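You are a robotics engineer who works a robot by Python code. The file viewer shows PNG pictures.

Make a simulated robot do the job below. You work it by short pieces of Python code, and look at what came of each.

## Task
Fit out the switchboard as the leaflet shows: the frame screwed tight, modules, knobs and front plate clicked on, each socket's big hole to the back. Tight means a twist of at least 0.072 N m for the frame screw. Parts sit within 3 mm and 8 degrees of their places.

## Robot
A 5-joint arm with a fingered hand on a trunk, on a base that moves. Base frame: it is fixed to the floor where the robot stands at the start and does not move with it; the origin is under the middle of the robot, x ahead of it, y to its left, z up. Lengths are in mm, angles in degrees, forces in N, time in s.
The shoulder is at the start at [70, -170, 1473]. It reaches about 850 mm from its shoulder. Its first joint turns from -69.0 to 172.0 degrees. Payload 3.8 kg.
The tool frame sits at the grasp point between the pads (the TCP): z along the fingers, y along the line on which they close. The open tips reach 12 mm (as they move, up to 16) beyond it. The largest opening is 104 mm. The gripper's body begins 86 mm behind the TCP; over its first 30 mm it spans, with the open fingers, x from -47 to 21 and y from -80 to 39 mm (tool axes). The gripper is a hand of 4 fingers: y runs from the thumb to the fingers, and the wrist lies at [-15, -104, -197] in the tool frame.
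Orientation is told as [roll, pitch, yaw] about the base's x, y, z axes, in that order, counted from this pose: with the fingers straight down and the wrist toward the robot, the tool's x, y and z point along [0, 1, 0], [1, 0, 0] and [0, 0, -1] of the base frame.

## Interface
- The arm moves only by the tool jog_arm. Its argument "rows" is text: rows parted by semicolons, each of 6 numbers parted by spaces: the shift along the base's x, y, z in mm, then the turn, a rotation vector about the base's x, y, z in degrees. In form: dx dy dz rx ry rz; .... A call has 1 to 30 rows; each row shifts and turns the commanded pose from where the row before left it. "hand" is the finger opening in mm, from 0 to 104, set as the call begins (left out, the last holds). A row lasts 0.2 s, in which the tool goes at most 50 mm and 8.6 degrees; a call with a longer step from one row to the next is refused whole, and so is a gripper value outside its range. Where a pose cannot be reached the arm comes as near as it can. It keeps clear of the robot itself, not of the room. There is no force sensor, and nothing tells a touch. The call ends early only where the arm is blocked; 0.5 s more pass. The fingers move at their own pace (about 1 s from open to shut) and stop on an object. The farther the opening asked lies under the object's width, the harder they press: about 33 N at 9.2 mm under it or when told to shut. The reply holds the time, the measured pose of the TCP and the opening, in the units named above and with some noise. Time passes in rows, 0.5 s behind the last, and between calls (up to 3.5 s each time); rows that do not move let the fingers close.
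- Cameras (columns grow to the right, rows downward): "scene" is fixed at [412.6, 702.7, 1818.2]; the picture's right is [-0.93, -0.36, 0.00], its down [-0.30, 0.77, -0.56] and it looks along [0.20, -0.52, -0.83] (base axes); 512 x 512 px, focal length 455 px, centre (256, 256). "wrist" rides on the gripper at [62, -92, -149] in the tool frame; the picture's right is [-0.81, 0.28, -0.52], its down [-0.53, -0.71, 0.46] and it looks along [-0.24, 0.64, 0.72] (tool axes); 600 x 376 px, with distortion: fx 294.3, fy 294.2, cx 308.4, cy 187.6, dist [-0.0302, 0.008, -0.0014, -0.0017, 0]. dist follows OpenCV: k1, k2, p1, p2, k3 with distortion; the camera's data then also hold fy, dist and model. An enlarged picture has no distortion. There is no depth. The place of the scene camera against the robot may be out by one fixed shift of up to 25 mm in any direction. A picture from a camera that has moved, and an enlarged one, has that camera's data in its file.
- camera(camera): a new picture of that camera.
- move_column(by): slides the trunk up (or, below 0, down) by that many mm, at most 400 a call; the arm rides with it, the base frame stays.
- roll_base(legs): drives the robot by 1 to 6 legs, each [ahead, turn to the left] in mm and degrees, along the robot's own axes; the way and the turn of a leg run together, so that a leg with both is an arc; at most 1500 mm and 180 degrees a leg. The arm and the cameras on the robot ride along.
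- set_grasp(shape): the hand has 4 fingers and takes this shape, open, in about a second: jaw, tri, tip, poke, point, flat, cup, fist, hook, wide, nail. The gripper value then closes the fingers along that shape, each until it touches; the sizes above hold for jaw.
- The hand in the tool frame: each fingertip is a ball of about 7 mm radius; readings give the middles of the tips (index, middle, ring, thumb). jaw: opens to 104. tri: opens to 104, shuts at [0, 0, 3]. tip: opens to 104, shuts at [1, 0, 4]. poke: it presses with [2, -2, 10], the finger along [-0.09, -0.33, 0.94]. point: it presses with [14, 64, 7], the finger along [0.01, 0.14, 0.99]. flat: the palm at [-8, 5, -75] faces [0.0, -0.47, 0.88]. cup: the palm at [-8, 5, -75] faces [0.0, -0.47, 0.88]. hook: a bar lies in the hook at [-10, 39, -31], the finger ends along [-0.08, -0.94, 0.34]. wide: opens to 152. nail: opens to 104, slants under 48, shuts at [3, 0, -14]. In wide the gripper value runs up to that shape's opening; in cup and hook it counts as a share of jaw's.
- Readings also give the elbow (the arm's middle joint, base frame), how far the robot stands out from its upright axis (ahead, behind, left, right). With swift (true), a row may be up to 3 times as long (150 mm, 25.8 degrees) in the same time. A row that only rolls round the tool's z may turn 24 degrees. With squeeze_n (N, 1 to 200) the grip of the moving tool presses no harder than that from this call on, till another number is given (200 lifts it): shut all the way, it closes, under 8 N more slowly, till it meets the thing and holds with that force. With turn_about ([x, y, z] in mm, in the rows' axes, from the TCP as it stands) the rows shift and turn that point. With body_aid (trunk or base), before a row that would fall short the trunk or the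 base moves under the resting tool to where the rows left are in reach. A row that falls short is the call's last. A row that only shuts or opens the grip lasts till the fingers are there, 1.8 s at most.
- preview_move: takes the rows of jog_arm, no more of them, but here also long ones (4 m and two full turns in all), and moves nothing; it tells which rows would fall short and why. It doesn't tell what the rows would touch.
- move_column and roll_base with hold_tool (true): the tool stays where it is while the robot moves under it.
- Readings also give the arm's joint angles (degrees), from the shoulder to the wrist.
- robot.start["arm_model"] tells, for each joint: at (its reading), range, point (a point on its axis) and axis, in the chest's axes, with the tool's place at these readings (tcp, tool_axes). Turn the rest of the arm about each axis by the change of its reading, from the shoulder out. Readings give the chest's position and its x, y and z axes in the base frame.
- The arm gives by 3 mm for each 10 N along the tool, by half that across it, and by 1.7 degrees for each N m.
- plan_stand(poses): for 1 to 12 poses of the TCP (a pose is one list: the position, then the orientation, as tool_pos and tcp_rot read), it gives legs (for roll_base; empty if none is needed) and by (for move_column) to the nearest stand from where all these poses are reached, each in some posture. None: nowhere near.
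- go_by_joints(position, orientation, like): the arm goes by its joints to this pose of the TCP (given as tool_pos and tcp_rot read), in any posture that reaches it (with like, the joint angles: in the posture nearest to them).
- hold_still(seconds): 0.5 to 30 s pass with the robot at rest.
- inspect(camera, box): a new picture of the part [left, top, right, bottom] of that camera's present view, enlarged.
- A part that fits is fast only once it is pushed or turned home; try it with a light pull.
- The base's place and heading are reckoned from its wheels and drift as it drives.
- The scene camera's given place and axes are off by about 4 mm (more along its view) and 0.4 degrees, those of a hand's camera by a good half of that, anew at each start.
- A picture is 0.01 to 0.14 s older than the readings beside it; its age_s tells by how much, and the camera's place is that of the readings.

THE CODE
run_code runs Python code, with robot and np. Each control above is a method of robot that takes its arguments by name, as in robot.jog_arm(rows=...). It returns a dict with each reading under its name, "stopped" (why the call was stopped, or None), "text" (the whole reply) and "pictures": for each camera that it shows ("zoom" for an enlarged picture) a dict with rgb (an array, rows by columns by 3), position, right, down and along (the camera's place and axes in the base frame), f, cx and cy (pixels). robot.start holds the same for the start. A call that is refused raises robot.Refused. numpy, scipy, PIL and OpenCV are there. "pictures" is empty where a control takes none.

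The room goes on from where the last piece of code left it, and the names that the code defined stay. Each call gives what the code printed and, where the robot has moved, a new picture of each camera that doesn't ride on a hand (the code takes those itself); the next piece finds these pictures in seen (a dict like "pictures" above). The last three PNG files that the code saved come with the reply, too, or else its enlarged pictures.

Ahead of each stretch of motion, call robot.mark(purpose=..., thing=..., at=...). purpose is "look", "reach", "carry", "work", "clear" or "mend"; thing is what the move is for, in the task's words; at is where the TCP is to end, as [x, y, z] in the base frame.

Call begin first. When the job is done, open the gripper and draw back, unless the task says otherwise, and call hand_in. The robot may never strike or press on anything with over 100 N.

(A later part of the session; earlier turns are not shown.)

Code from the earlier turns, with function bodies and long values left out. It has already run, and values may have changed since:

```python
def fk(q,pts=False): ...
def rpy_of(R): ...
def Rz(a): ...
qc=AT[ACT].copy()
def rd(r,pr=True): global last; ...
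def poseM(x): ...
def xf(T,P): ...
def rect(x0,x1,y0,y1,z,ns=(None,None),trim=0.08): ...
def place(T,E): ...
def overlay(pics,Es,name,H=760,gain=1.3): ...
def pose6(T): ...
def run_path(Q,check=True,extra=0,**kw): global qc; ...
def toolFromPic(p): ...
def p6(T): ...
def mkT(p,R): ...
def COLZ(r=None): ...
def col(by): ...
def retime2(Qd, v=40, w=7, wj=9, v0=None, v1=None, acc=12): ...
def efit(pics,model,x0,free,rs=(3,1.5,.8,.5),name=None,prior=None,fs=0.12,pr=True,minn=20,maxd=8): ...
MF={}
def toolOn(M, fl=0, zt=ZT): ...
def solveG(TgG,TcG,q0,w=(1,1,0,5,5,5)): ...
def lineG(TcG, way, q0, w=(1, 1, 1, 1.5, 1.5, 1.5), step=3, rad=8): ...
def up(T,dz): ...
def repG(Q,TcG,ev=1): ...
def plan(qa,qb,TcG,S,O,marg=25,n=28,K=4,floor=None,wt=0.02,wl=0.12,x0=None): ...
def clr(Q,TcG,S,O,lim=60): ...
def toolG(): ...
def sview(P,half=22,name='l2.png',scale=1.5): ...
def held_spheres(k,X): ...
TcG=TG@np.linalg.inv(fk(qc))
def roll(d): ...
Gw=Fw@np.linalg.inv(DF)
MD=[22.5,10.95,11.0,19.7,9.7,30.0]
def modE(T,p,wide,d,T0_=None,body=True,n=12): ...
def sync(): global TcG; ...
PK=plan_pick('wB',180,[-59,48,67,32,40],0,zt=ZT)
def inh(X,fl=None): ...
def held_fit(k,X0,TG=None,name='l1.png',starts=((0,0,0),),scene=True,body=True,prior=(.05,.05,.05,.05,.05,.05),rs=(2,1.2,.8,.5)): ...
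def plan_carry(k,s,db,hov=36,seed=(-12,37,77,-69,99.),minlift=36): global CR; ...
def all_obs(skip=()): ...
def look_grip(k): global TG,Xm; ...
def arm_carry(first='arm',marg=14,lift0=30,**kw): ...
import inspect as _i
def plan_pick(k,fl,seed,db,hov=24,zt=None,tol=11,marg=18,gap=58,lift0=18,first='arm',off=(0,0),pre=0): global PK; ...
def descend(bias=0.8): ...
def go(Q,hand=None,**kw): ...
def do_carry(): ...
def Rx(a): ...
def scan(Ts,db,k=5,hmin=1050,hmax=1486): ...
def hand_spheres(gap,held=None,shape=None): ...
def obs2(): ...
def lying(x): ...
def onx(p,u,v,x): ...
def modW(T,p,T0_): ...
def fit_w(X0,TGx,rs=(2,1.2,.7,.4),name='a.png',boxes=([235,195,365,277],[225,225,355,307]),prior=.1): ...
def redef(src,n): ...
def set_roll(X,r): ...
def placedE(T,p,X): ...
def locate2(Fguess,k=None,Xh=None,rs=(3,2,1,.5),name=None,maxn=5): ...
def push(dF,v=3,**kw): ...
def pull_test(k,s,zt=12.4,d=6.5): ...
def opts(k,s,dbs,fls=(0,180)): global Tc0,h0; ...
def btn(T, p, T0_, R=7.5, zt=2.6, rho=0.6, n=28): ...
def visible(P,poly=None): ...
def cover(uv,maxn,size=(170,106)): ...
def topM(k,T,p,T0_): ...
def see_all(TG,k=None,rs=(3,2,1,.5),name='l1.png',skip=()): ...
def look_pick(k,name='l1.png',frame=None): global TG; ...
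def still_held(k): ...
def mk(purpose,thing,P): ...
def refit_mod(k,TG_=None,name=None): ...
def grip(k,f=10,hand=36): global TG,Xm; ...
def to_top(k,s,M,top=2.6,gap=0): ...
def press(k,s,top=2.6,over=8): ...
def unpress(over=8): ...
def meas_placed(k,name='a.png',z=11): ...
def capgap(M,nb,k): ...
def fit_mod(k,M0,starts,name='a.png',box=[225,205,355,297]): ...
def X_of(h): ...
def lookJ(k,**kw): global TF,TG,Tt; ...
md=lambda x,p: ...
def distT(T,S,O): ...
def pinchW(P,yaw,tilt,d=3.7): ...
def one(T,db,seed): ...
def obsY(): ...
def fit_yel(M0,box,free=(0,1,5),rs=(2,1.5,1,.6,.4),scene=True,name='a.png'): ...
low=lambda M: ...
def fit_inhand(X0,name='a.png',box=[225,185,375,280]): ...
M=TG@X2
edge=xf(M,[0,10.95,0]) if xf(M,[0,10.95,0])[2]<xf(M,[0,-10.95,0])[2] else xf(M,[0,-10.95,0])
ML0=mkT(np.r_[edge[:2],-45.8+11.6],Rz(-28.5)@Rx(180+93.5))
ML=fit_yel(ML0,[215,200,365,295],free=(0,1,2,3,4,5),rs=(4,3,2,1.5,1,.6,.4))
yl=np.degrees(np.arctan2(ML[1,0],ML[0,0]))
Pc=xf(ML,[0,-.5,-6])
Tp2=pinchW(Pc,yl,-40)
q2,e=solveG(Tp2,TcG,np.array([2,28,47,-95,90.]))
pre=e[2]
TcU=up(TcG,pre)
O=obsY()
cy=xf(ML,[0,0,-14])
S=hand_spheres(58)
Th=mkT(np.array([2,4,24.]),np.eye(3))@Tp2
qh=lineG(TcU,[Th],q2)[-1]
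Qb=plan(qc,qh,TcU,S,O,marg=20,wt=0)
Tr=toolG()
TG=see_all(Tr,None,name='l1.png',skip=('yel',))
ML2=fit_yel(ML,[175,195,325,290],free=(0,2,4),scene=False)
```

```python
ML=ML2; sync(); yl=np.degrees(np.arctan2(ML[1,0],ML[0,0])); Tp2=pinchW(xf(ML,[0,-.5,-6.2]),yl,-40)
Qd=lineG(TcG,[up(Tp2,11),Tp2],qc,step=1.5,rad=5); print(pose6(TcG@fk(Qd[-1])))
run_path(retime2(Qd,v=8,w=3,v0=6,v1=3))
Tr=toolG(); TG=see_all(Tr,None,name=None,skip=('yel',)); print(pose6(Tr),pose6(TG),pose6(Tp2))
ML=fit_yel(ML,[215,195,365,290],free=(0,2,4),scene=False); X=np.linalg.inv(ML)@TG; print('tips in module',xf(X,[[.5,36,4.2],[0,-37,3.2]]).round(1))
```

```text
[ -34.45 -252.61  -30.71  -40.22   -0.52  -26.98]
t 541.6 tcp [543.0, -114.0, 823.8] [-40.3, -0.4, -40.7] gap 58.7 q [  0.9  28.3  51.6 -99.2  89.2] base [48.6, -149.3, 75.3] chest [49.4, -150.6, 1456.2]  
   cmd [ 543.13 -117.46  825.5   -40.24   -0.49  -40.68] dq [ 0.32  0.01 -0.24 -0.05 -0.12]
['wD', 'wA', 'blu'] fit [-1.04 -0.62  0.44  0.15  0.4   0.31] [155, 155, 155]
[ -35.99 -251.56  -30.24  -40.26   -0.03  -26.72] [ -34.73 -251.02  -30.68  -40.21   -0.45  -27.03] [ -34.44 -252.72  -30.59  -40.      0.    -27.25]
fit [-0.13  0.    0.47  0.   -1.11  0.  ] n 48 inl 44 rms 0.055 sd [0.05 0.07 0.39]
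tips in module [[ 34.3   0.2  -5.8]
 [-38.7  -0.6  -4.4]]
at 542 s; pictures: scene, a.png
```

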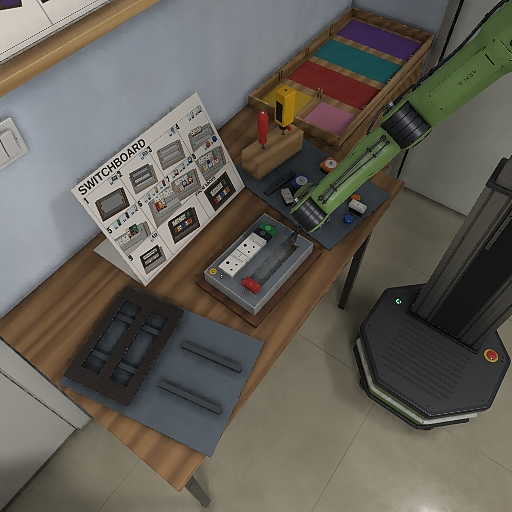

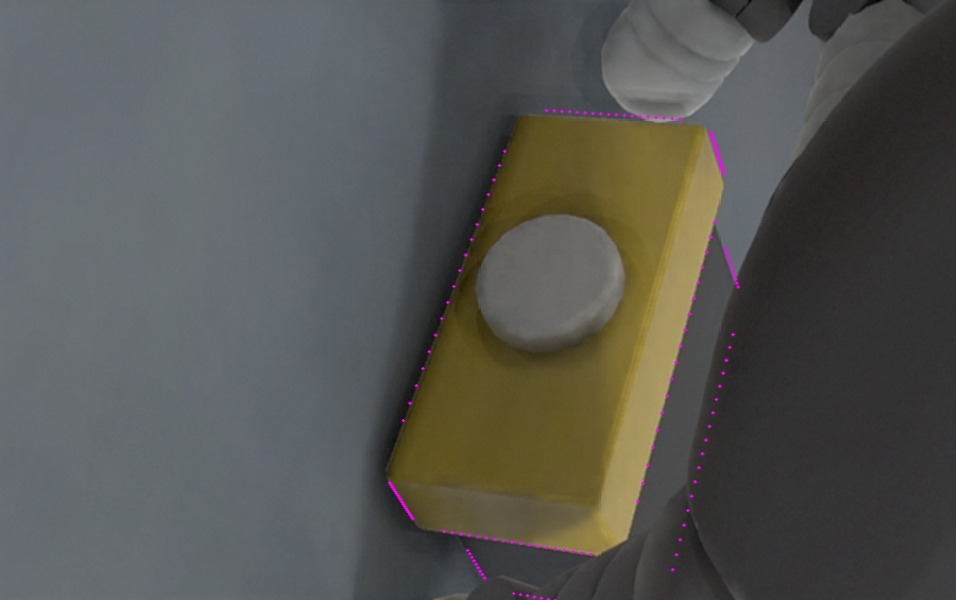

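```python
sync(); A=TcG@fk(qc); B=A.copy(); B[:3,3]+=ML[:3,:3]@np.array([1.0,0,-1.4]); Qd=lineG(TcG,[B],qc,step=.5,rad=1)
run_path(np.array([Qd[0],Qd[-1]]),extra=2,hand=36,squeeze_n=5); print(last['fingertips'])
TG=see_all(toolG(),None,name=None,skip=('yel',)); XY=fit_inhand(np.linalg.inv(TG)@ML); M=TG@XY; print(M.round(2)); print('tips in module',xf(np.linalg.inv(XY),np.array(last['fingertips'])[[0,3]]).round(1))
sync(); Tc0=TcG.copy(); h0=COLZ(); O=obsY()
for P in([-20,-260],[5,-230],[-10,-240]):
    for y in(42,48,70,78):
        Mu=mkT(np.array(P+[-15.7]),Rz(y)); T1=Mu@np.linalg.inv(XY); T2=toolOn(Mu)
        print(P,y,'up',rpy_of(T1[:3,:3]).round(0),one(T1,0,[-40,45,50,45,95]),{j:int(v) for j,v in distT(T1,hand_spheres(58),O).items() if v<25},'| V',[(db,one(T2,db,[-44,47,77,-2,61] if y>60 else [-25,40,80,-35,70])) for db in((0,40) if y>60 else(-140,-100))])
```

```text
t 542.7 tcp [544.5, -116.0, 824.7] [-40.3, -0.5, -40.7] gap 40.2 q [  0.6  28.3  51.9 -99.1  89.3] base [48.6, -149.3, 75.3] chest [49.4, -150.7, 1456.2]  
   cmd [ 543.58 -117.52  825.9   -40.29   -0.51  -40.7 ] dq [-0.05 -0.03  0.13  0.1   0.05]
[[0.0, 26.2, 4.0], [-8.3, -4.9, -52.1], [-25.0, -7.0, -59.7], [-0.4, -29.0, 3.2]]
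['wD', 'wA', 'blu'] fit [-1.31 -1.02  0.57  0.02  0.2   0.3 ] [151, 151, 150]
fit [-1.71  0.22 -1.06 -0.37  1.41  0.51] n 50 inl 45 rms 0.035 sd [0.16 0.22 0.34 1.49 0.4  0.27]
[[   0.89    0.02    0.46  -33.95]
 [  -0.46    0.05    0.89 -249.34]
 [  -0.     -1.      0.05  -33.84]
 [   0.      0.      0.      1.  ]]
tips in module [[ 27.9  -0.7  -5.7]
 [-27.3  -0.8  -6. ]]
[-20, -260] 42 up [47. -1. 41.] [-28  35  29  55  97] h1462 m27 {'table': 15, 'wD': 12, 'blu': -5, 'blu_s': -2} | V [(-140, '[-27  40  87 -39  72] h1441 m38'), (-100, '-')]
[-20, -260] 48 up [47. -1. 47.] [-35  39  40  53  98] h1434 m31 {'table': 15, 'wD': 10, 'blu': -2, 'blu_s': 3} | V [(-140, '[-20  33  69 -24  59] h1501 m46'), (-100, '-')]
[-20, -260] 70 up [47. -1. 69.] [-50  55  56  59  99] h1342 m16 {'table': 15, 'wD': 4, 'blu': 0, 'blu_s': 9} | V [(0, '[-40  39  69   3  53] h1499 m25'), (40, '[-38  35  58  13  49] h1526 m27')]
[-20, -260] 78 up [47. -1. 77.] [-53  61  58  63  98] h1315 m12 {'yellow': 8, 'chuck': 6, 'table': 15, 'wD': 0, 'blu': 6, 'blu_s': 15} | V [(0, '[-47  45  76   5  53] h1464 m19'), (40, '[-46  41  68  12  49] h1488 m20')]
[5, -230] 42 up [47. -1. 41.] [-29  39  35  50 101] h1444 m32 {'table': 15, 'wD': -4, 'blu': 5, 'blu_s': 9} | V [(-140, '[ -9  31  54 -22  58] h1522 m51'), (-100, '[-22  37  72 -29  68] h1483 m43')]
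[5, -230] 48 up [47. -1. 47.] [-34  43  43  50 102] h1415 m31 {'table': 15, 'wD': -9, 'blu': 8, 'blu_s': 13} | V [(-140, '-'), (-100, '-')]
[5, -230] 70 up [47. -1. 69.] [-48  59  54  59 103] h1323 m18 {'yellow': 6, 'chuck': 3, 'table': 15, 'wD': -9, 'blu': 15, 'blu_s': 17} | V [(0, '[-44  47  76  -2  61] h1456 m22'), (40, '[-42  42  66   7  56] h1488 m24')]
[5, -230] 78 up [47. -1. 77.] [-51  64  56  64 102] h1294 m15 {'block': 23, 'yellow': -9, 'chuck': -10, 'red': 21, 'table': 15, 'wD': -6, 'blu': 11, 'blu_s': 15} | V [(0, '[-48  52  79   3  61] h1434 m17'), (40, '[-47  47  72   9  56] h1460 m18')]
[-10, -240] 42 up [47. -1. 41.] [-28  37  33  52  99] h1455 m31 {'table': 15, 'wD': 2, 'blu': 1, 'blu_s': 7} | V [(-140, '[-18  35  73 -33  65] h1481 m47'), (-100, '[-33  44  90 -39  78] h1429 m33')]
[-10, -240] 48 up [47. -1. 47.] [-35  41  42  50 100] h1426 m31 {'table': 15, 'wD': 1, 'blu': 3, 'blu_s': 9} | V [(-140, '-'), (-100, '[-24  36  71 -23  63] h1494 m42')]
[-10, -240] 70 up [47. -1. 69.] [-49  57  56  58 101] h1334 m17 {'yellow': 19, 'chuck': 15, 'table': 15, 'wD': -9, 'blu': 15} | V [(0, '[-42  43  74  -1  57] h1474 m23'), (40, '[-40  38  64   8  52] h1506 m26')]
[-10, -240] 78 up [47. -1. 77.] [-52  63  58  63 100] h1306 m13 {'yellow': 3, 'chuck': 0, 'table': 15, 'wD': -9, 'blu': 20, 'blu_s': 21} | V [(0, '[-48  49  79   3  57] h1447 m18'), (40, '[-47  44  71  10  52] h1472 m19')]
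at 543 s; pictures: scene, a.png
```

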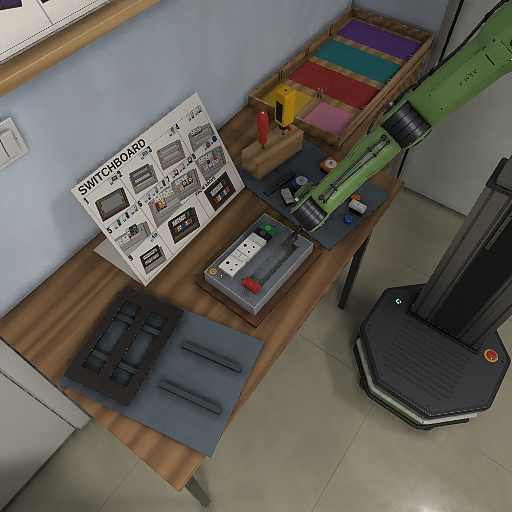

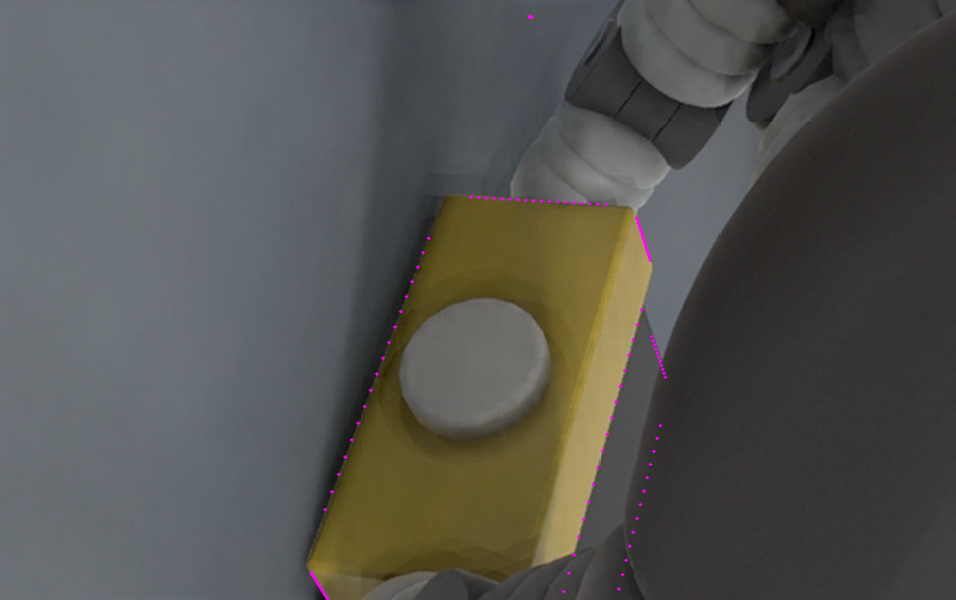

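```python
cand=[];S58=hand_spheres(58)
for x in range(-80,1,10):
    for y in range(-340,-199,15):
        for yw in(38,44,50,56,64,72,80):
            Mu=mkT(np.array([x,y,-15.7]),Rz(yw)); T1=Mu@np.linalg.inv(XY); T2=toolOn(Mu); D1=distT(T1,S58,O); D2=distT(T2,S58,O); D1.pop('table');D2.pop('table'); c=min(min(D1.values()),min(D2.values()))
            if c>13: cand.append((x,y,yw,c,T1,T2))
print(len(cand)); q1_,h1_,m1_=scan([c[4] for c in cand],0,k=6); V={db:scan([c[5] for c in cand],db,k=8) for db in(-120,-80,-40,0,40)}
for i,c in enumerate(cand):
    if m1_[i]<10: continue
    s=[(db,int(V[db][1][i]),int(V[db][2][i])) for db in V if V[db][2][i]>=12 and V[db][1][i]<1470]
    if s and (s[-1][0]>=0 or h1_[i]>1440): print(c[:3],int(c[3]),'up h%d m%d'%(h1_[i],m1_[i]),s)
```

```text
69
(-80, -205, 44) 20 up h1478 m35 [(-120, 1386, 38), (-80, 1346, 26)]
(-80, -205, 50) 20 up h1441 m28 [(-120, 1421, 40), (-80, 1354, 25)]
(-80, -205, 80) 19 up h1320 m11 [(-120, 1302, 13), (-80, 1341, 14), (-40, 1387, 16), (0, 1431, 17), (40, 1469, 19)]
(-70, -235, 80) 18 up h1325 m10 [(-120, 1334, 14), (-80, 1376, 15), (-40, 1418, 17), (0, 1456, 18)]
(-70, -220, 80) 19 up h1321 m11 [(-120, 1319, 14), (-80, 1360, 15), (-40, 1403, 16), (0, 1443, 17)]
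(-70, -205, 44) 23 up h1473 m35 [(-120, 1400, 39), (-80, 1358, 27)]
(-70, -205, 72) 20 up h1343 m15 [(-120, 1298, 13), (-80, 1344, 16), (-40, 1405, 20), (0, 1466, 24)]
(-70, -205, 80) 24 up h1317 m12 [(-120, 1305, 13), (-80, 1344, 14), (-40, 1387, 16), (0, 1429, 17), (40, 1465, 18)]
(-60, -250, 50) 14 up h1444 m28 [(-120, 1377, 26)]
(-60, -250, 80) 15 up h1325 m10 [(-120, 1351, 15), (-80, 1392, 16), (-40, 1431, 17), (0, 1465, 18)]
(-60, -235, 50) 14 up h1441 m28 [(-120, 1420, 34)]
(-60, -235, 80) 14 up h1322 m11 [(-120, 1336, 14), (-80, 1377, 15), (-40, 1417, 16), (0, 1453, 18)]
(-60, -220, 44) 17 up h1471 m35 [(-120, 1404, 37)]
(-60, -220, 80) 15 up h1318 m11 [(-120, 1322, 14), (-80, 1361, 15), (-40, 1402, 16), (0, 1441, 17)]
(-60, -205, 44) 18 up h1468 m35 [(-120, 1415, 41), (-80, 1372, 28)]
(-60, -205, 72) 16 up h1340 m15 [(-120, 1302, 13), (-80, 1346, 16), (-40, 1402, 19), (0, 1459, 23)]
(-60, -205, 80) 19 up h1314 m12 [(-120, 1308, 13), (-80, 1346, 14), (-40, 1387, 16), (0, 1427, 17), (40, 1462, 18)]
(-50, -235, 44) 16 up h1469 m35 [(-120, 1404, 34)]
(-50, -220, 44) 17 up h1466 m35 [(-120, 1420, 38), (-80, 1344, 20)]
(-50, -220, 80) 13 up h1314 m12 [(-120, 1324, 14), (-80, 1362, 15), (-40, 1401, 16), (0, 1438, 17), (40, 1469, 18)]
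(-50, -205, 72) 14 up h1336 m16 [(-120, 1305, 13), (-80, 1348, 16), (-40, 1400, 19), (0, 1453, 22)]
(-50, -205, 80) 16 up h1310 m13 [(-120, 1311, 13), (-80, 1347, 14), (-40, 1387, 15), (0, 1425, 17), (40, 1459, 18)]
(-40, -235, 44) 13 up h1463 m35 [(-120, 1421, 36)]
at 543 s; pictures: none, as the robot has not moved
```

```python
pm_=sview([-60,-215,-45.8],half=40,name=None,scale=1); Mu=mkT(np.array([-58,-222,-15.7]),Rz(44))
overlay([pm_],[place(Mu,rect(-20,20,-10,10,-30,(12,6)))],'a.png',H=600)
Tu=Mu@np.linalg.inv(XY); qu,e=solveG(Tu,TcG,np.array([-30,33,35,50,95.])); print(qu,e,COLZ()+e[2])
lift=1486-COLZ(); TcU=up(TcG,lift); S=hand_spheres(44,held_spheres('yel',XY)); rest=e[2]-lift
Qa=lineG(TcU,[up(TcU@fk(qc),12)],qc,step=2); qh=lineG(TcU,[up(Tu,-rest+6)],qu)[-1]
Qb=plan(Qa[-1],qh,TcU,S,O,marg=24,wt=0); repG(Qb,TcU,8); clr(Qb,TcU,S,O,40); print(lift,rest)
```

```text
[-30.21  33.23  42.68  44.66  94.46] [-0.   -0.   14.31 -0.   -0.   -0.  ] 1471.3058491353802
[  -1.   29.   56. -102.   89.] [ -34. -253.   10.] [-40.6  -1.4 -26.5]
[-11.  30.  71. -95.  88.] [ -35. -247.    3.] [-32.6   2.6 -15.1]
[-20.  31.  83. -84.  88.] [ -37. -241.    1.] [-23.2   5.4  -2.3]
[-30.  35.  90. -69.  88.] [ -40. -235.    2.] [-13.    7.   11.2]
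[-38.  38.  93. -51.  89.] [ -45. -231.    5.] [-3.7  7.7 23.4]
[-43.  41.  91. -34.  90.] [ -47. -230.    6.] [ 4.6  7.9 33. ]
[-45.  43.  85. -17.  91.] [ -47. -230.    6.] [13.   7.5 40.3]
[-45.  43.  78.   1.  92.] [ -47. -231.    9.] [22.4  6.2 45.6]
[-43.  42.  68.  19.  94.] [ -47. -232.   13.] [32.1  4.  48.2]
[-38.  38.  57.  33.  95.] [ -47. -230.   12.] [40.4  1.5 47.2]
[-31.  34.  45.  44.  95.] [ -54. -223.    2.] [47.3 -0.2 43.8]
[-31.  34.  45.  44.  95.] [ -54. -223.    2.] [47.3 -0.2 43.8]
{'table': 19, 'wD': 33, 'blu': 38, 'kb': 35}
29.0 -14.694150864619814
at 543 s; pictures: a.png
```

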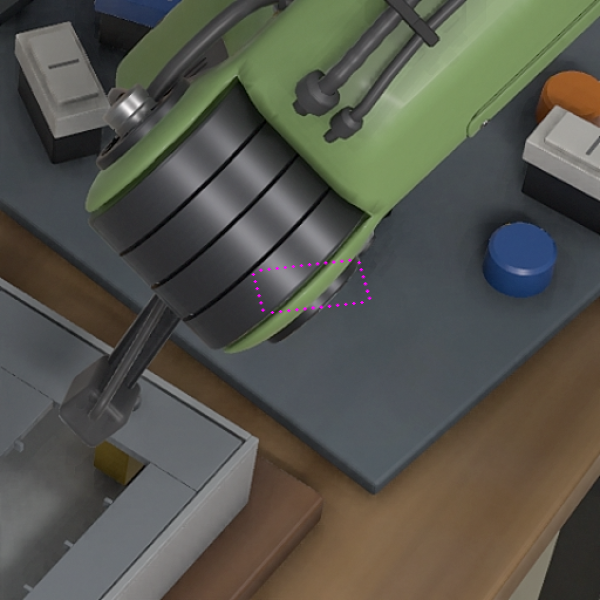

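```python
mk('mend','yellow module',Tu[:3,3])
col(lift); X2=fit_inhand(XY,name=None if False else 'a.png'); d=p6(np.linalg.inv(XY)@X2); assert np.abs(d[:3]).max()<2.5
go(np.vstack([Qa,Qb[1:]]),v=20,w=5.5,v0=6,v1=6); print(last['fingertips'])
X2=fit_inhand(XY); print(p6(np.linalg.inv(XY)@X2)); Tr=toolG(); print(pose6(Tr),p6(Tr@X2))
```

```text
t 543.7 tcp [543.9, -116.2, 852.0] [-40.4, -0.6, -40.7] gap 39.8 q [  0.5  28.3  52.  -99.2  89.3] base [48.6, -149.3, 75.3] chest [49.0, -149.1, 1483.5]  
fit [ 0.48  0.21 -0.98 -0.02 -1.37 -0.  ] n 49 inl 44 rms 0.065 sd [0.19 0.26 0.38 1.88 0.48 0.3 ]
t 549.2 tcp [530.9, -82.1, 856.3] [47.6, -0.1, 30.2] gap 39.7 q [-31.7  34.1  45.   44.   95.6] base [48.6, -149.3, 75.3] chest [48.5, -149.1, 1483.5]  
   cmd [529.89 -81.43 856.26  47.47  -0.26  30.13] dq [-0.2   0.05  0.24 -0.05  0.25]
[[0.0, 26.2, 4.0], [-7.6, -3.0, -56.9], [-25.2, -4.7, -64.5], [-0.4, -29.0, 3.2]]
fit [ 0.32 -0.33 -0.28  0.92 -0.66  0.28] n 48 inl 47 rms 0.011 sd [0.16 0.23 0.28 1.5  0.4  0.22]
[ 0.32 -0.33 -0.28  0.92 -0.66  0.28]
[ -57.64 -225.86    3.16   47.86    0.1    44.23] [ -60.56 -224.71    6.16    1.78    0.04   45.33]
at 549 s; pictures: scene, a.png
```

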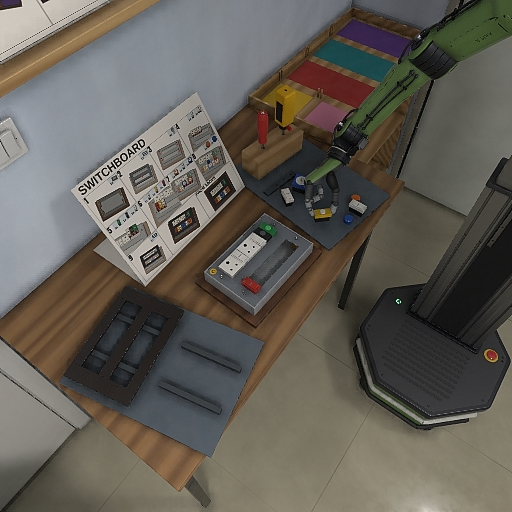

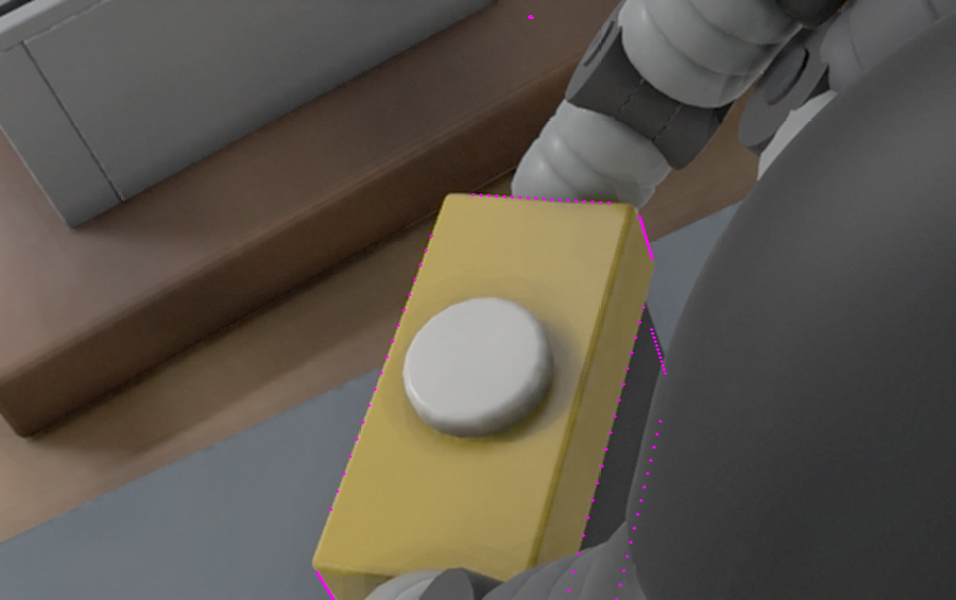

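```python
XY=X2; col(-21.2); Tr=toolG(); M=Tr@XY; print(p6(M))
ps=[sview(xf(M,[0,0,-14]),half=16,name=None,scale=2)]
md=lambda x,p:np.vstack([modE(M@poseM(x),p,False,MD,T0_=M,n=18)]+topM('yel',M@poseM(x),p,M))
x=efit(ps,md,np.zeros(6),(0,1,3,4,5),rs=(3,2,1.5,1,.6,.4),name='b.png'); print(p6(M@poseM(x))); X2=fit_inhand(XY)
```

```text
t 550.2 tcp [529.8, -82.1, 835.7] [47.4, -0.3, 29.9] gap 39.2 q [-31.1  33.7  44.1  44.2  95.1] base [48.6, -149.3, 75.3] chest [48.4, -148.4, 1465.6]  
[ -60.49 -223.3   -14.21    1.51   -0.24   44.98]
fit [ 3.09  2.29  0.   -2.58  5.24 -4.49] n 178 inl 104 rms 0.133 sd [0.05 0.04 0.17 0.17 0.18]
[ -59.93 -219.5   -14.14   -1.05    5.11   40.64]
fit [-0.27 -0.02  0.11  0.21  0.1   0.53] n 48 inl 48 rms 0.023 sd [0.17 0.24 0.28 1.54 0.4  0.21]
at 550 s; pictures: scene, b.png, a.png
```

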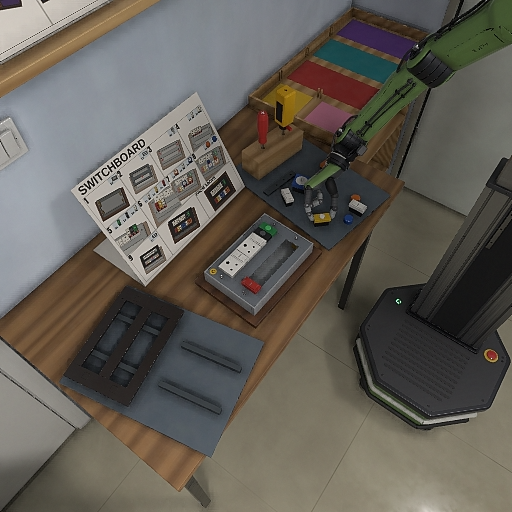

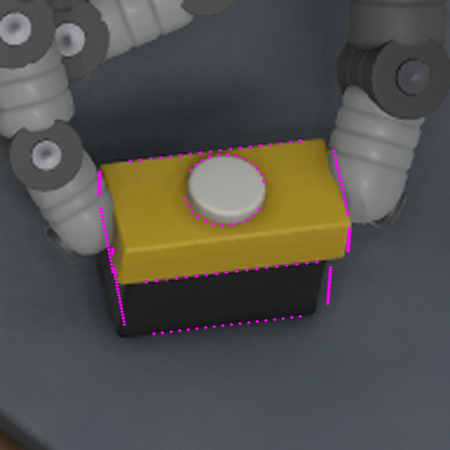

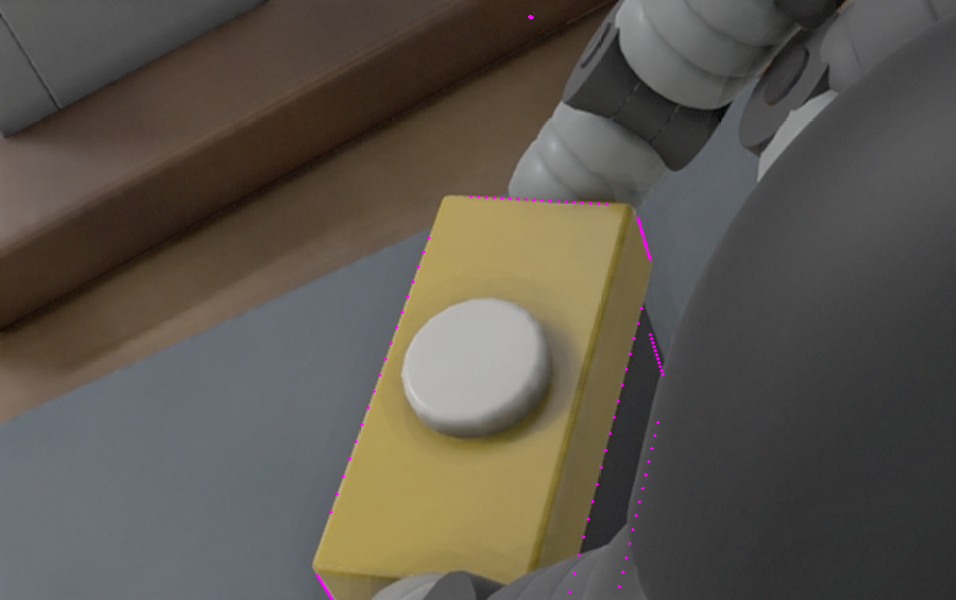

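```python
r=rd(robot.jog_arm(rows='0 0 0 0 0 0',hand=58))
best=None
for d in([0,0],[2,2],[3,0],[1,3.5]):
    MF['yel']=np.array([-60.5+d[0],-223.3+d[1],-15.7,0,0,44.5])
    try: refit_mod('yel',name='b.png')
    except RuntimeError: continue
    if best is None or efit.n>best[0]: best=(efit.n,MF['yel'].copy())
MF['yel']=best[1]; refit_mod('yel',name='b.png'); print(MF['yel'])
TG=poseM(MF['yel'])@np.linalg.inv(fit_inhand(XY)); print(pose6(TG),pose6(toolG()))
sync(); opts('yel','F2',[-140,-120,-100,-80,100,120,140],fls=(0,))
```

```text
t 551.7 tcp [529.5, -82.4, 835.9] [47.4, -0.3, 29.8] gap 58.7 q [-31.   33.7  44.   44.2  95. ] base [48.6, -149.3, 75.3] chest [48.8, -149.7, 1465.9]  
fit [ -59.3  -220.47  -15.7     0.      0.     45.19] n 199 inl 189 rms 0.106 sd [0.02 0.02 0.14]
fit [ -59.3  -220.47  -15.7     0.      0.     45.22] n 198 inl 185 rms 0.106 sd [0.02 0.03 0.15]
fit [ -59.3  -220.47  -15.7     0.      0.     45.16] n 200 inl 185 rms 0.105 sd [0.02 0.03 0.15]
fit [ -59.3  -220.47  -15.7     0.      0.     45.18] n 199 inl 185 rms 0.104 sd [0.02 0.03 0.15]
fit [ -59.3  -220.47  -15.7     0.      0.     45.16] n 202 inl 186 rms 0.103 sd [0.02 0.03 0.15]
[ -59.3  -220.47  -15.7     0.      0.     45.16]
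fit [ 0.03  0.07  0.43 -0.75  0.66  0.49] n 49 inl 49 rms 0.009 sd [0.15 0.21 0.27 1.41 0.36 0.2 ]
[ -56.3  -221.73  -19.07   46.85   -0.61   43.56] [ -56.87 -224.08  -17.91   47.6    -0.18   43.89]
-140 [-23  37  92 -47  65] h1418 m43 | -
-120 [-28  40  98 -48  70] h1402 m37 | -
-100 [-35  46 105 -50  78] h1378 m31 | -
-80 - | -
100 - | [ -6  37 102 -99  95] h1335 m16
120 - | [-10  38 103 -96  98] h1352 m19
140 - | [-14  38 103 -93 100] h1366 m21
at 552 s; pictures: scene, b.png, a.png
```

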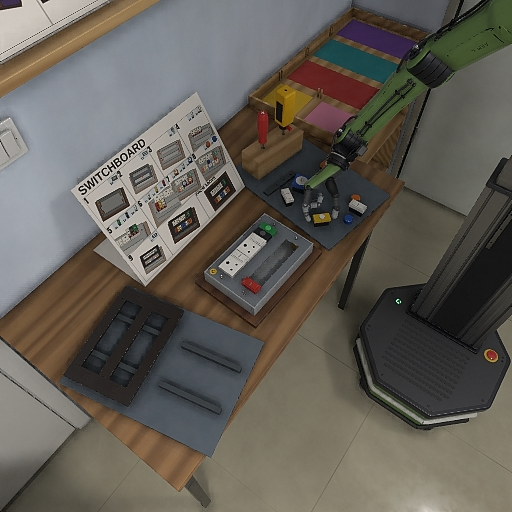

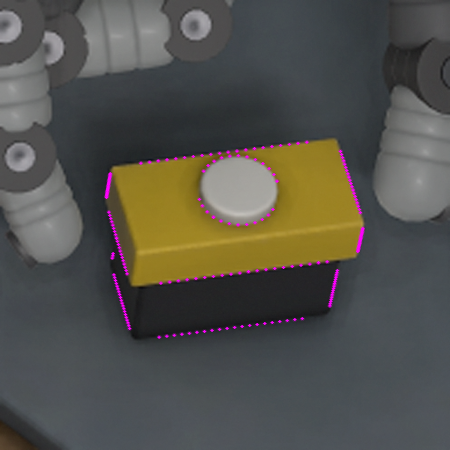

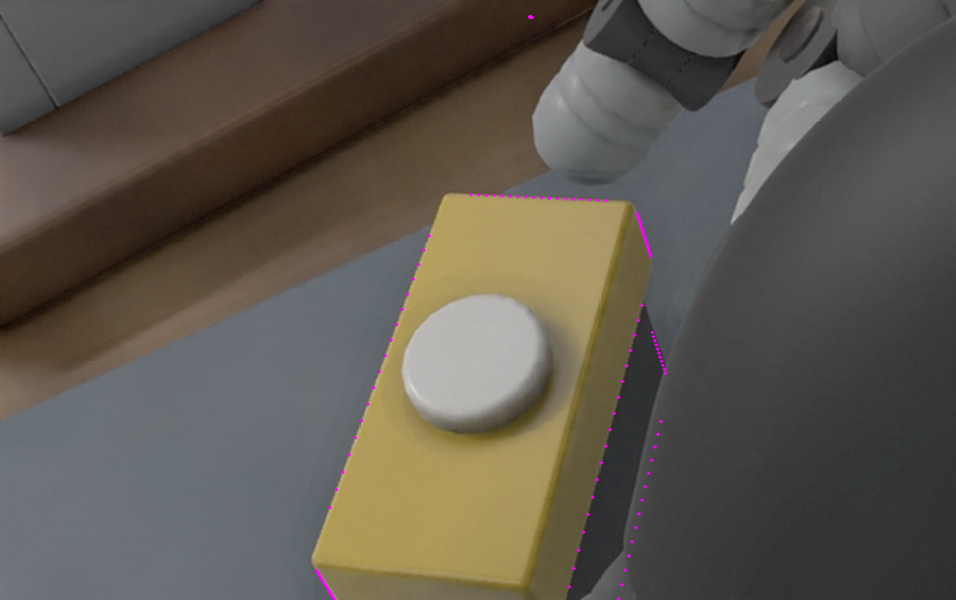

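```python
redef(_i.getsource(plan_pick).replace("off=(0,0),pre=0)","off=(0,0),pre=0,wt=.02)").replace("marg=marg)","marg=marg,wt=wt)"),'plan_pick')
Gw=toolFromPic(robot.camera(camera='wrist')['pictures']['wrist'])@np.linalg.inv(TG) if False else Gw
plan_pick('yel',0,[-28,40,98,-48,70],-120,first='arm',lift0=26,wt=0,marg=20)
```

```text
[-36.  37.  52.  42.  99.] [ -57. -224.    8.] [48.7  1.5 46.7]
[-36.  43.  63.  34.  97.] [ -56. -154.   44.] [47.5 -3.6 52.1]
[-34.  46.  72.  24.  95.] [ -58. -100.   70.] [43.1 -7.4 55.4]
[-33.  49.  80.  12.  91.] [-57. -65.  84.] [36.3 -9.6 56.8]
[-33.  50.  86.  -0.  88.] [-57. -46.  93.] [ 29.2 -10.4  57.3]
[-33.  51.  92. -12.  85.] [-58. -42.  96.] [22.2 -9.8 56.7]
[-33.  50.  97. -26.  81.] [-58. -51.  91.] [14.7 -7.8 54.2]
[-32.  47. 101. -39.  78.] [-56. -72.  80.] [ 7.1 -4.7 49.9]
[-31.  44. 103. -52.  74.] [ -57. -100.   69.] [-0.2 -0.9 45. ]
[-31.  44. 103. -52.  74.] [ -57. -100.   69.] [-0.2 -0.9 45. ]
{'box': 28, 'yel': 14}
roll {}
down {'yel': 10}
pre 0 post -62.3 ideal -62.3 pick [-28.  40.  98. -48.  70.] hover [-31.  44. 103. -52.  74.] [ -58.92 -220.06    6.62   -0.16   -0.89   45.02] grasp [ -58.8  -219.98  -17.3     0.      0.02   45.17]
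at 552 s; pictures: none, as the robot has not moved
```

```python
sync(); S=hand_spheres(58); O=all_obs(); A=TcG@fk(qc); B=TcG@fk(PK['qh'])
# straight line for the TCP, orientation as near as the arm allows to an even turn
Ql=lineG(TcG,[up(A,22),B],qc,step=3,rad=14,w=(1,1,1,.6,.6,.6)); print(len(Ql),np.abs(np.diff(Ql,axis=0)).max()); repG(Ql,TcG,6); clr(Ql,TcG,S,O,30); print(PK['qh'])
```

```text
55 2.6266136384239367
[-31.  34.  44.  44.  95.] [ -56. -222.  -19.] [46.9 -0.6 43.6]
[-37.  38.  56.  35.  96.] [ -56. -220.   -4.] [43.2  1.5 46.4]
[-42.  42.  67.  24.  98.] [ -56. -209.    9.] [38.3  3.4 47.8]
[-44.  45.  77.  10.  98.] [ -56. -192.   18.] [31.9  4.7 47.6]
[-45.  48.  85.  -2.  98.] [ -56. -176.   26.] [25.8  4.8 46.6]
[-45.  49.  91. -14.  96.] [ -56. -161.   34.] [20.   3.8 45.6]
[-43.  49.  95. -24.  92.] [ -57. -145.   42.] [14.8  2.2 45. ]
[-40.  48.  99. -34.  88.] [ -57. -129.   50.] [ 9.7  0.6 44.7]
[-36.  46. 101. -43.  81.] [ -57. -113.   58.] [ 4.5 -0.7 44.6]
[-31.  44. 103. -52.  74.] [-57. -97.  66.] [-0.8 -1.3 44.7]
[-31.  44. 103. -52.  74.] [-57. -97.  66.] [-0.8 -1.3 44.7]
{'box': 18, 'table': 15, 'wD': 24, 'yel': 3, 'blu': 19, 'kb': 17}
[-30.87  43.88 103.02 -51.68  74.16]
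at 552 s; pictures: none, as the robot has not moved
```

```python
mk('mend','yellow module',PK['Tp'][:3,3])
go(Ql,v=30,w=8,v0=6,v1=8); roll(-120); col(PK['post']); FL_=0
look_pick('yel')
```

```text
t 555.1 tcp [560.2, 39.7, 920.0] [0.0, -0.9, 30.8] gap 59.3 q [-30.9  43.8 102.8 -51.3  74.3] base [48.6, -149.3, 75.3] chest [48.8, -149.5, 1465.9]  
   cmd [559.69  38.76 921.79  -0.35  -1.07  31.02] dq [-0.03 -0.08 -0.22  0.38  0.14]
t 556.5 tcp [531.4, -79.0, 918.9] [-0.4, -1.0, 30.9] gap 59.3 q [-30.8  43.8 102.8 -51.6  74.1] base [18.2, -266.4, 74.9] chest [17.7, -263.5, 1464.9]  
t 557.8 tcp [530.7, -80.6, 860.8] [-0.3, -1.0, 30.8] gap 59.3 q [-30.6  43.5 102.3 -51.2  73.7] base [18.2, -266.4, 74.9] chest [17.7, -267.5, 1405.6]  
['yel', 'blu'] fit [-1.16 -3.88  1.68  0.18  0.03  0.04] [498, 487, 485]
read [ -57.8  -223.87    6.41   -0.14   -0.93   44.85] 
seen [ -56.64 -219.98    4.72   -0.29   -0.82   44.81] 
goal [ -58.8  -219.98  -17.3     0.      0.     45.16]
at 558 s; pictures: scene, l1.png
```

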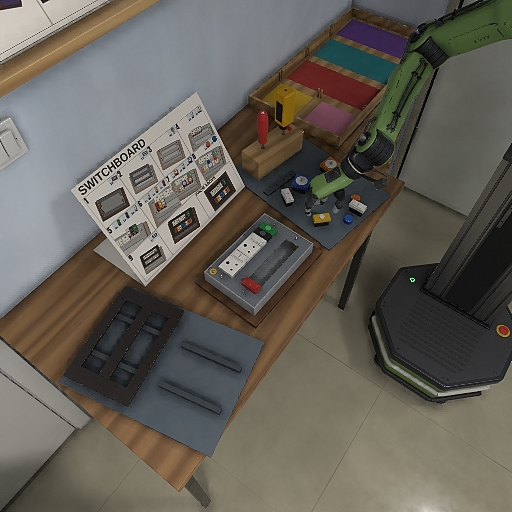

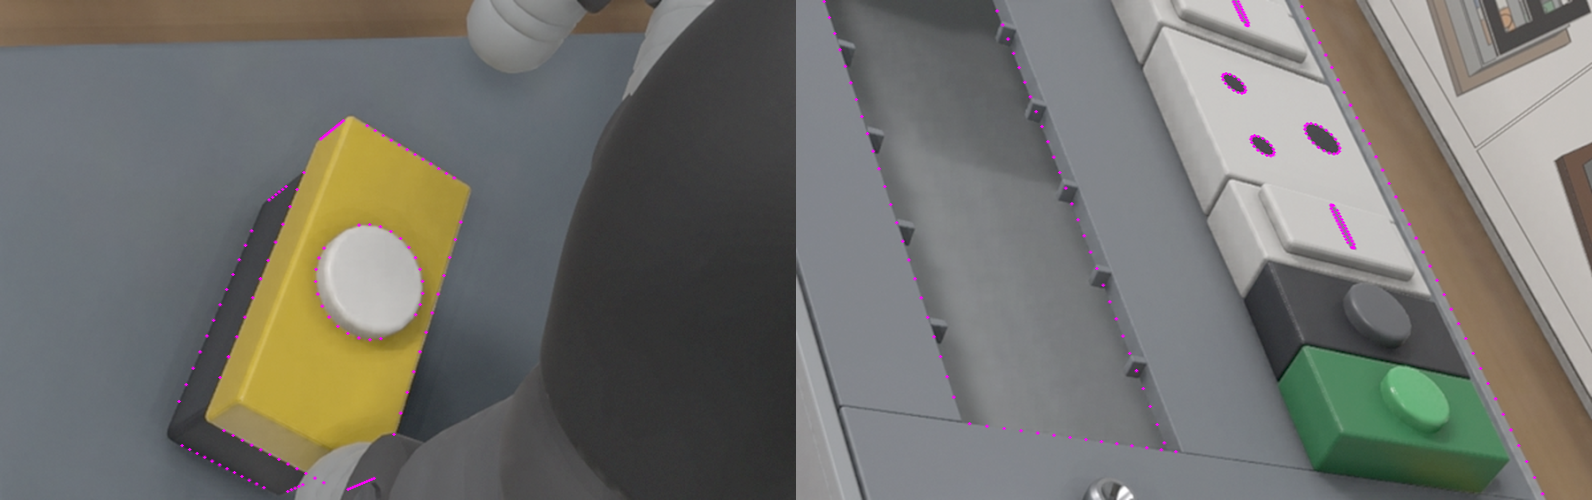

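```python
descend(0.0); look_grip('yel')
```

```text
end [ -58.79 -219.97  -17.29    0.02    0.07   45.17]
t 558.8 tcp [527.9, -81.5, 835.3] [-0.3, 0.0, 31.4] gap 59.3 q [-28.2  39.9  97.5 -47.9  69.6] base [18.2, -266.4, 74.9] chest [18.1, -267.2, 1405.6]  
   cmd [528.43 -80.79 836.44  -0.08  -0.09  31.2 ] dq [ 0.15 -0.24 -0.17  0.18 -0.44]
['yel', 'blu'] fit [ 0.03 -3.85  1.02  0.15  0.27  0.08] [237, 235, 235]
read [ -59.25 -223.88  -17.63    0.04    0.2    45.43] 
seen [ -59.18 -220.09  -18.66   -0.26    0.12   45.35] 
goal [ -58.8  -219.98  -17.3     0.      0.     45.16]
n 95 sd [0.19 0.11 0.31 0.04 0.04 0.13]
by neighbours [ 0.34 -0.21  2.96  0.26 -0.12 -0.19] own [ 0.44 -0.32  2.78  0.26 -0.11 -0.11]
at 559 s; pictures: scene, l1.png
```

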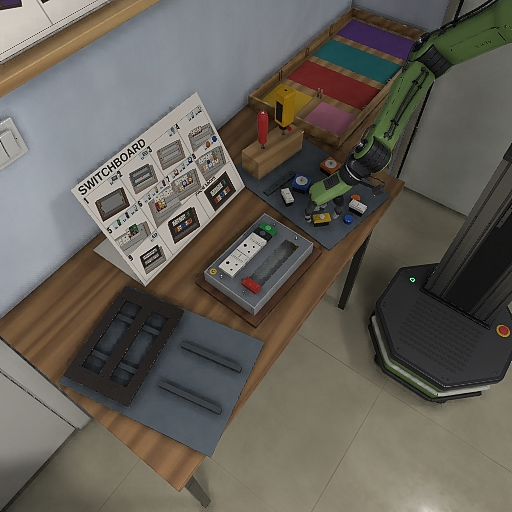

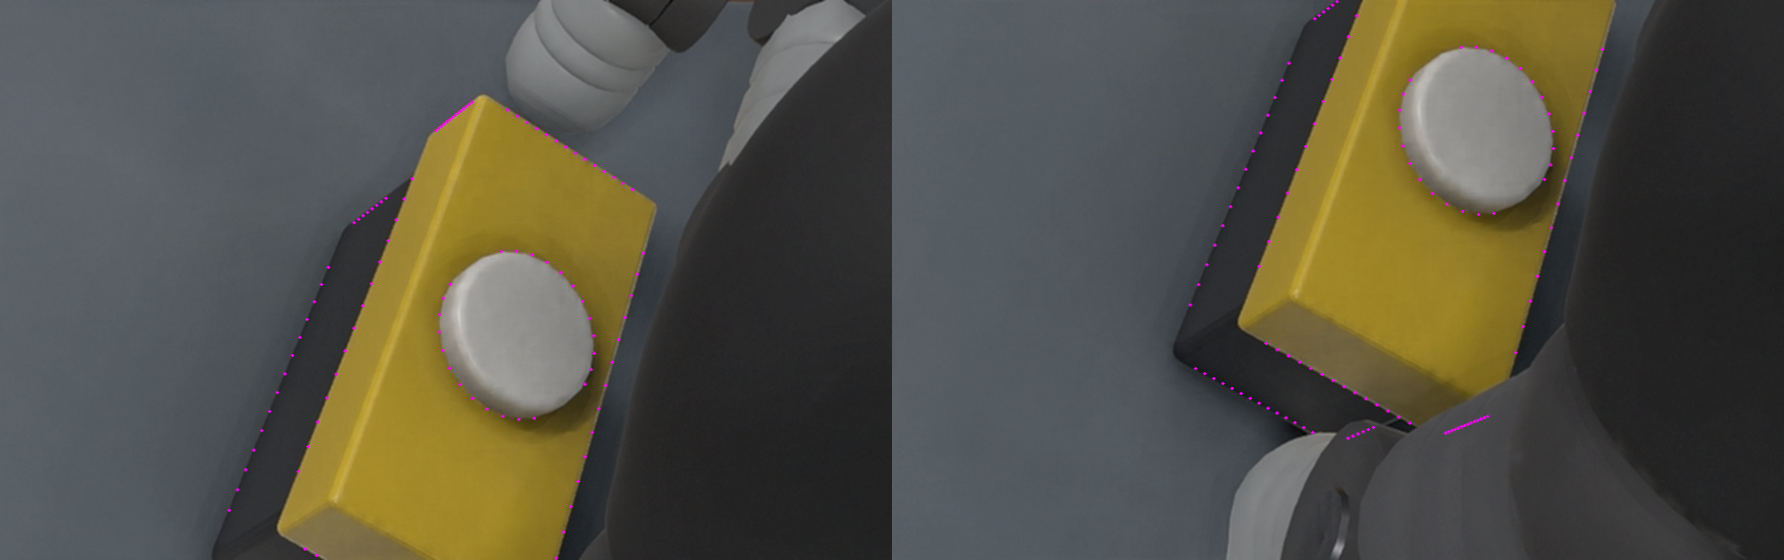

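```python
src='''def grip2(k,zin=1.9,f=5,hand=36):
    global Xm,TG
    sync(); h=inh(Xm); d=np.array([h[0],h[1],h[2]-zin]); A=TcG@fk(qc); B=A.copy(); B[:3,3]+=(TG@Xm)[:3,:3]@Rz(FL_)@d*(np.linalg.norm(d)>.8); Qd=lineG(TcG,[B],qc,step=.5,rad=1) if np.linalg.norm(d)>.8 else np.array([qc,qc])
    run_path(np.array([Qd[0],Qd[-1]]),extra=2,hand=hand,squeeze_n=f); print(last['fingertips']); TG=see_all(toolG(),None,name=None,skip=(k,))
    Xm=held_fit(k,np.linalg.inv(TG)@poseM(MF[k]),TG,starts=ST,scene=True,prior=(.05,.05,.05,.3,.3,.05)); print('in hand',inh(Xm),p6(TG@Xm))
'''
redef(src,'grip2'); grip2('yel')
redef(_i.getsource(do_carry).replace('v=40,w=8','v=22,w=5.5'),'do_carry')
plan_carry('yel','F2',245,minlift=62,seed=(-11,38,102,-94,99.))
arm_carry('arm',marg=20,lift0=46)
```

```text
t 559.9 tcp [530.1, -80.6, 836.5] [-0.3, -0.1, 31.4] gap 39.8 q [-28.2  40.1  97.5 -48.   69.8] base [18.2, -266.4, 74.9] chest [18.0, -267.2, 1405.6]  
   cmd [528.06 -80.17 836.3   -0.11  -0.12  31.43] dq [ 0.08  0.03 -0.13 -0.03  0.04]
[[0.3, 26.3, 5.5], [-8.7, -3.7, -46.8], [-25.4, -7.0, -55.1], [-0.3, -29.1, 2.9]]
['blu'] fit [-0.99 -2.17  0.9   0.09 -0.03 -0.14] [111, 110, 107]
n 166 sd [0.03 0.03 0.05 0.15 0.14 0.12]
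in hand [ 0.13 -0.41  1.23  1.23  1.23  0.12] [ -57.8  -221.06  -16.59    1.26    1.23   45.76]
lift 62 then -110.1 h place 1334 [ -10.   39.  108. -103.   97.] [-39.36  53.55  45.64  -1.35  -2.1   -3.25]
[-28.  40.  98. -48.  70.] [ -58. -220.   44.] [ 0.   0.  45.6]
[-27.  40.  99. -55.  74.] [ -56. -218.   54.] [-0.1  0.6 39.7]
[-25.  40. 101. -61.  78.] [ -55. -215.   64.] [-0.3  0.8 33.5]
[-24.  40. 103. -68.  82.] [ -53. -212.   76.] [-0.5  0.9 27.2]
[-22.  40. 104. -75.  86.] [ -52. -209.   88.] [-0.6  0.7 20.9]
[-19.  40. 106. -82.  89.] [ -50. -205.  102.] [-0.8  0.3 14.5]
[-16.  39. 107. -89.  93.] [ -48. -201.  117.] [-0.9 -0.3  8.3]
[-13.  39. 108. -96.  95.] [ -45. -196.  135.] [-1.1 -1.1  2.4]
[ -10.   39.  108. -103.   97.] [ -43. -191.  156.] [-1.3 -2.1 -3.2]
[ -10.   39.  108. -103.   97.] [ -43. -191.  156.] [-1.3 -2.1 -3.2]
{}
roll {}
at 560 s; pictures: scene, l1.png
```

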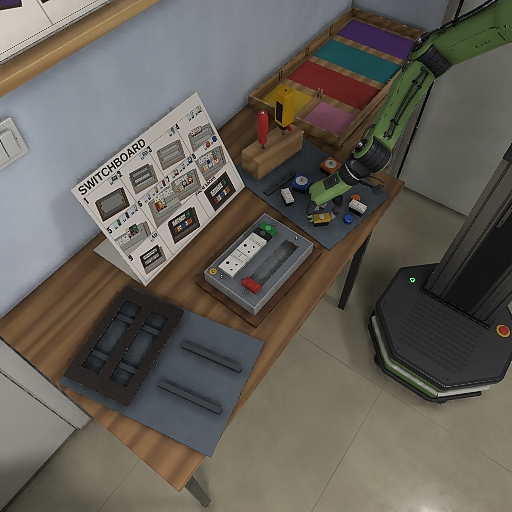

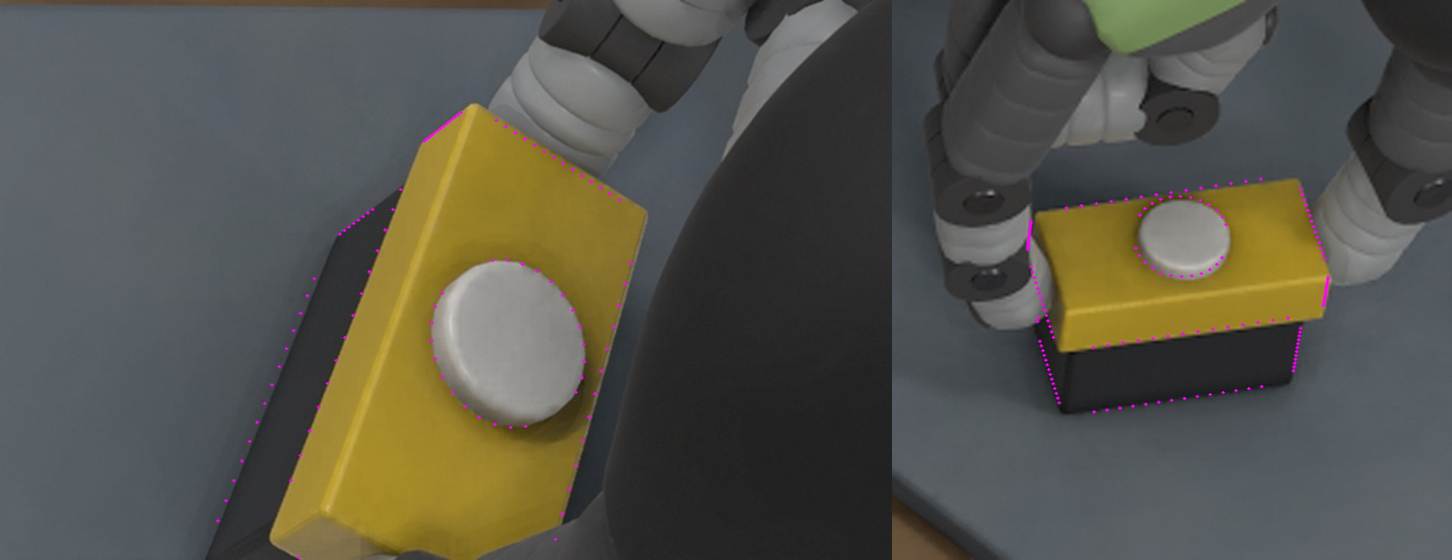

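```python
refit_mod('yel'); Xm=held_fit('yel',X_of([0,-.4,2,.26,-.1,0]),None,scene=False,prior=(.05,.05,.05,1.5,1.5,.05),rs=(1.2,.8,.6,.4)); print(inh(Xm)); TG=poseM(MF['yel'])@np.linalg.inv(Xm); print(pose6(TG))
plan_carry('yel','F2',245,minlift=40,seed=(-11,38,102,-94,99.))
arm_carry('arm',marg=20,lift0=40)
```

```text
fit [ -58.86 -220.06  -15.7     0.      0.     45.35] n 197 inl 153 rms 0.107 sd [0.02 0.03 0.15]
n 100 sd [0.19 0.11 0.32 0.08 0.23 0.14]
[-0.19 -0.21  1.84  0.26  0.36  0.07]
[ -58.37 -219.28  -17.54   -0.25   -0.36   45.28]
lift 40 then -68.2 h place 1354 [-11.  38. 105. -99.  98.] [-39.07  53.35  45.01  -0.35  -1.3   -3.22]
[-28.  40.  98. -48.  70.] [ -58. -219.   22.] [-0.3 -0.4 45.3]
[-27.  40.  99. -54.  74.] [ -57. -217.   30.] [-0.2  0.2 39.3]
[-25.  40. 101. -60.  78.] [ -56. -214.   39.] [-0.3  0.6 33.3]
[-24.  40. 102. -67.  82.] [ -54. -211.   48.] [-0.3  0.7 27.2]
[-22.  39. 103. -73.  85.] [ -52. -208.   59.] [-0.4  0.6 21.1]
[-19.  39. 104. -79.  89.] [ -51. -204.   70.] [-0.5  0.4 14.9]
[-17.  39. 105. -86.  92.] [ -49. -201.   82.] [-0.5 -0.   8.7]
[-14.  38. 105. -92.  95.] [ -46. -196.   97.] [-0.5 -0.6  2.7]
[-11.  38. 105. -99.  98.] [ -44. -192.  113.] [-0.4 -1.3 -3.2]
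[-11.  38. 105. -99.  98.] [ -44. -192.  113.] [-0.4 -1.3 -3.2]
{}
roll {}
at 560 s; pictures: l1.png
```

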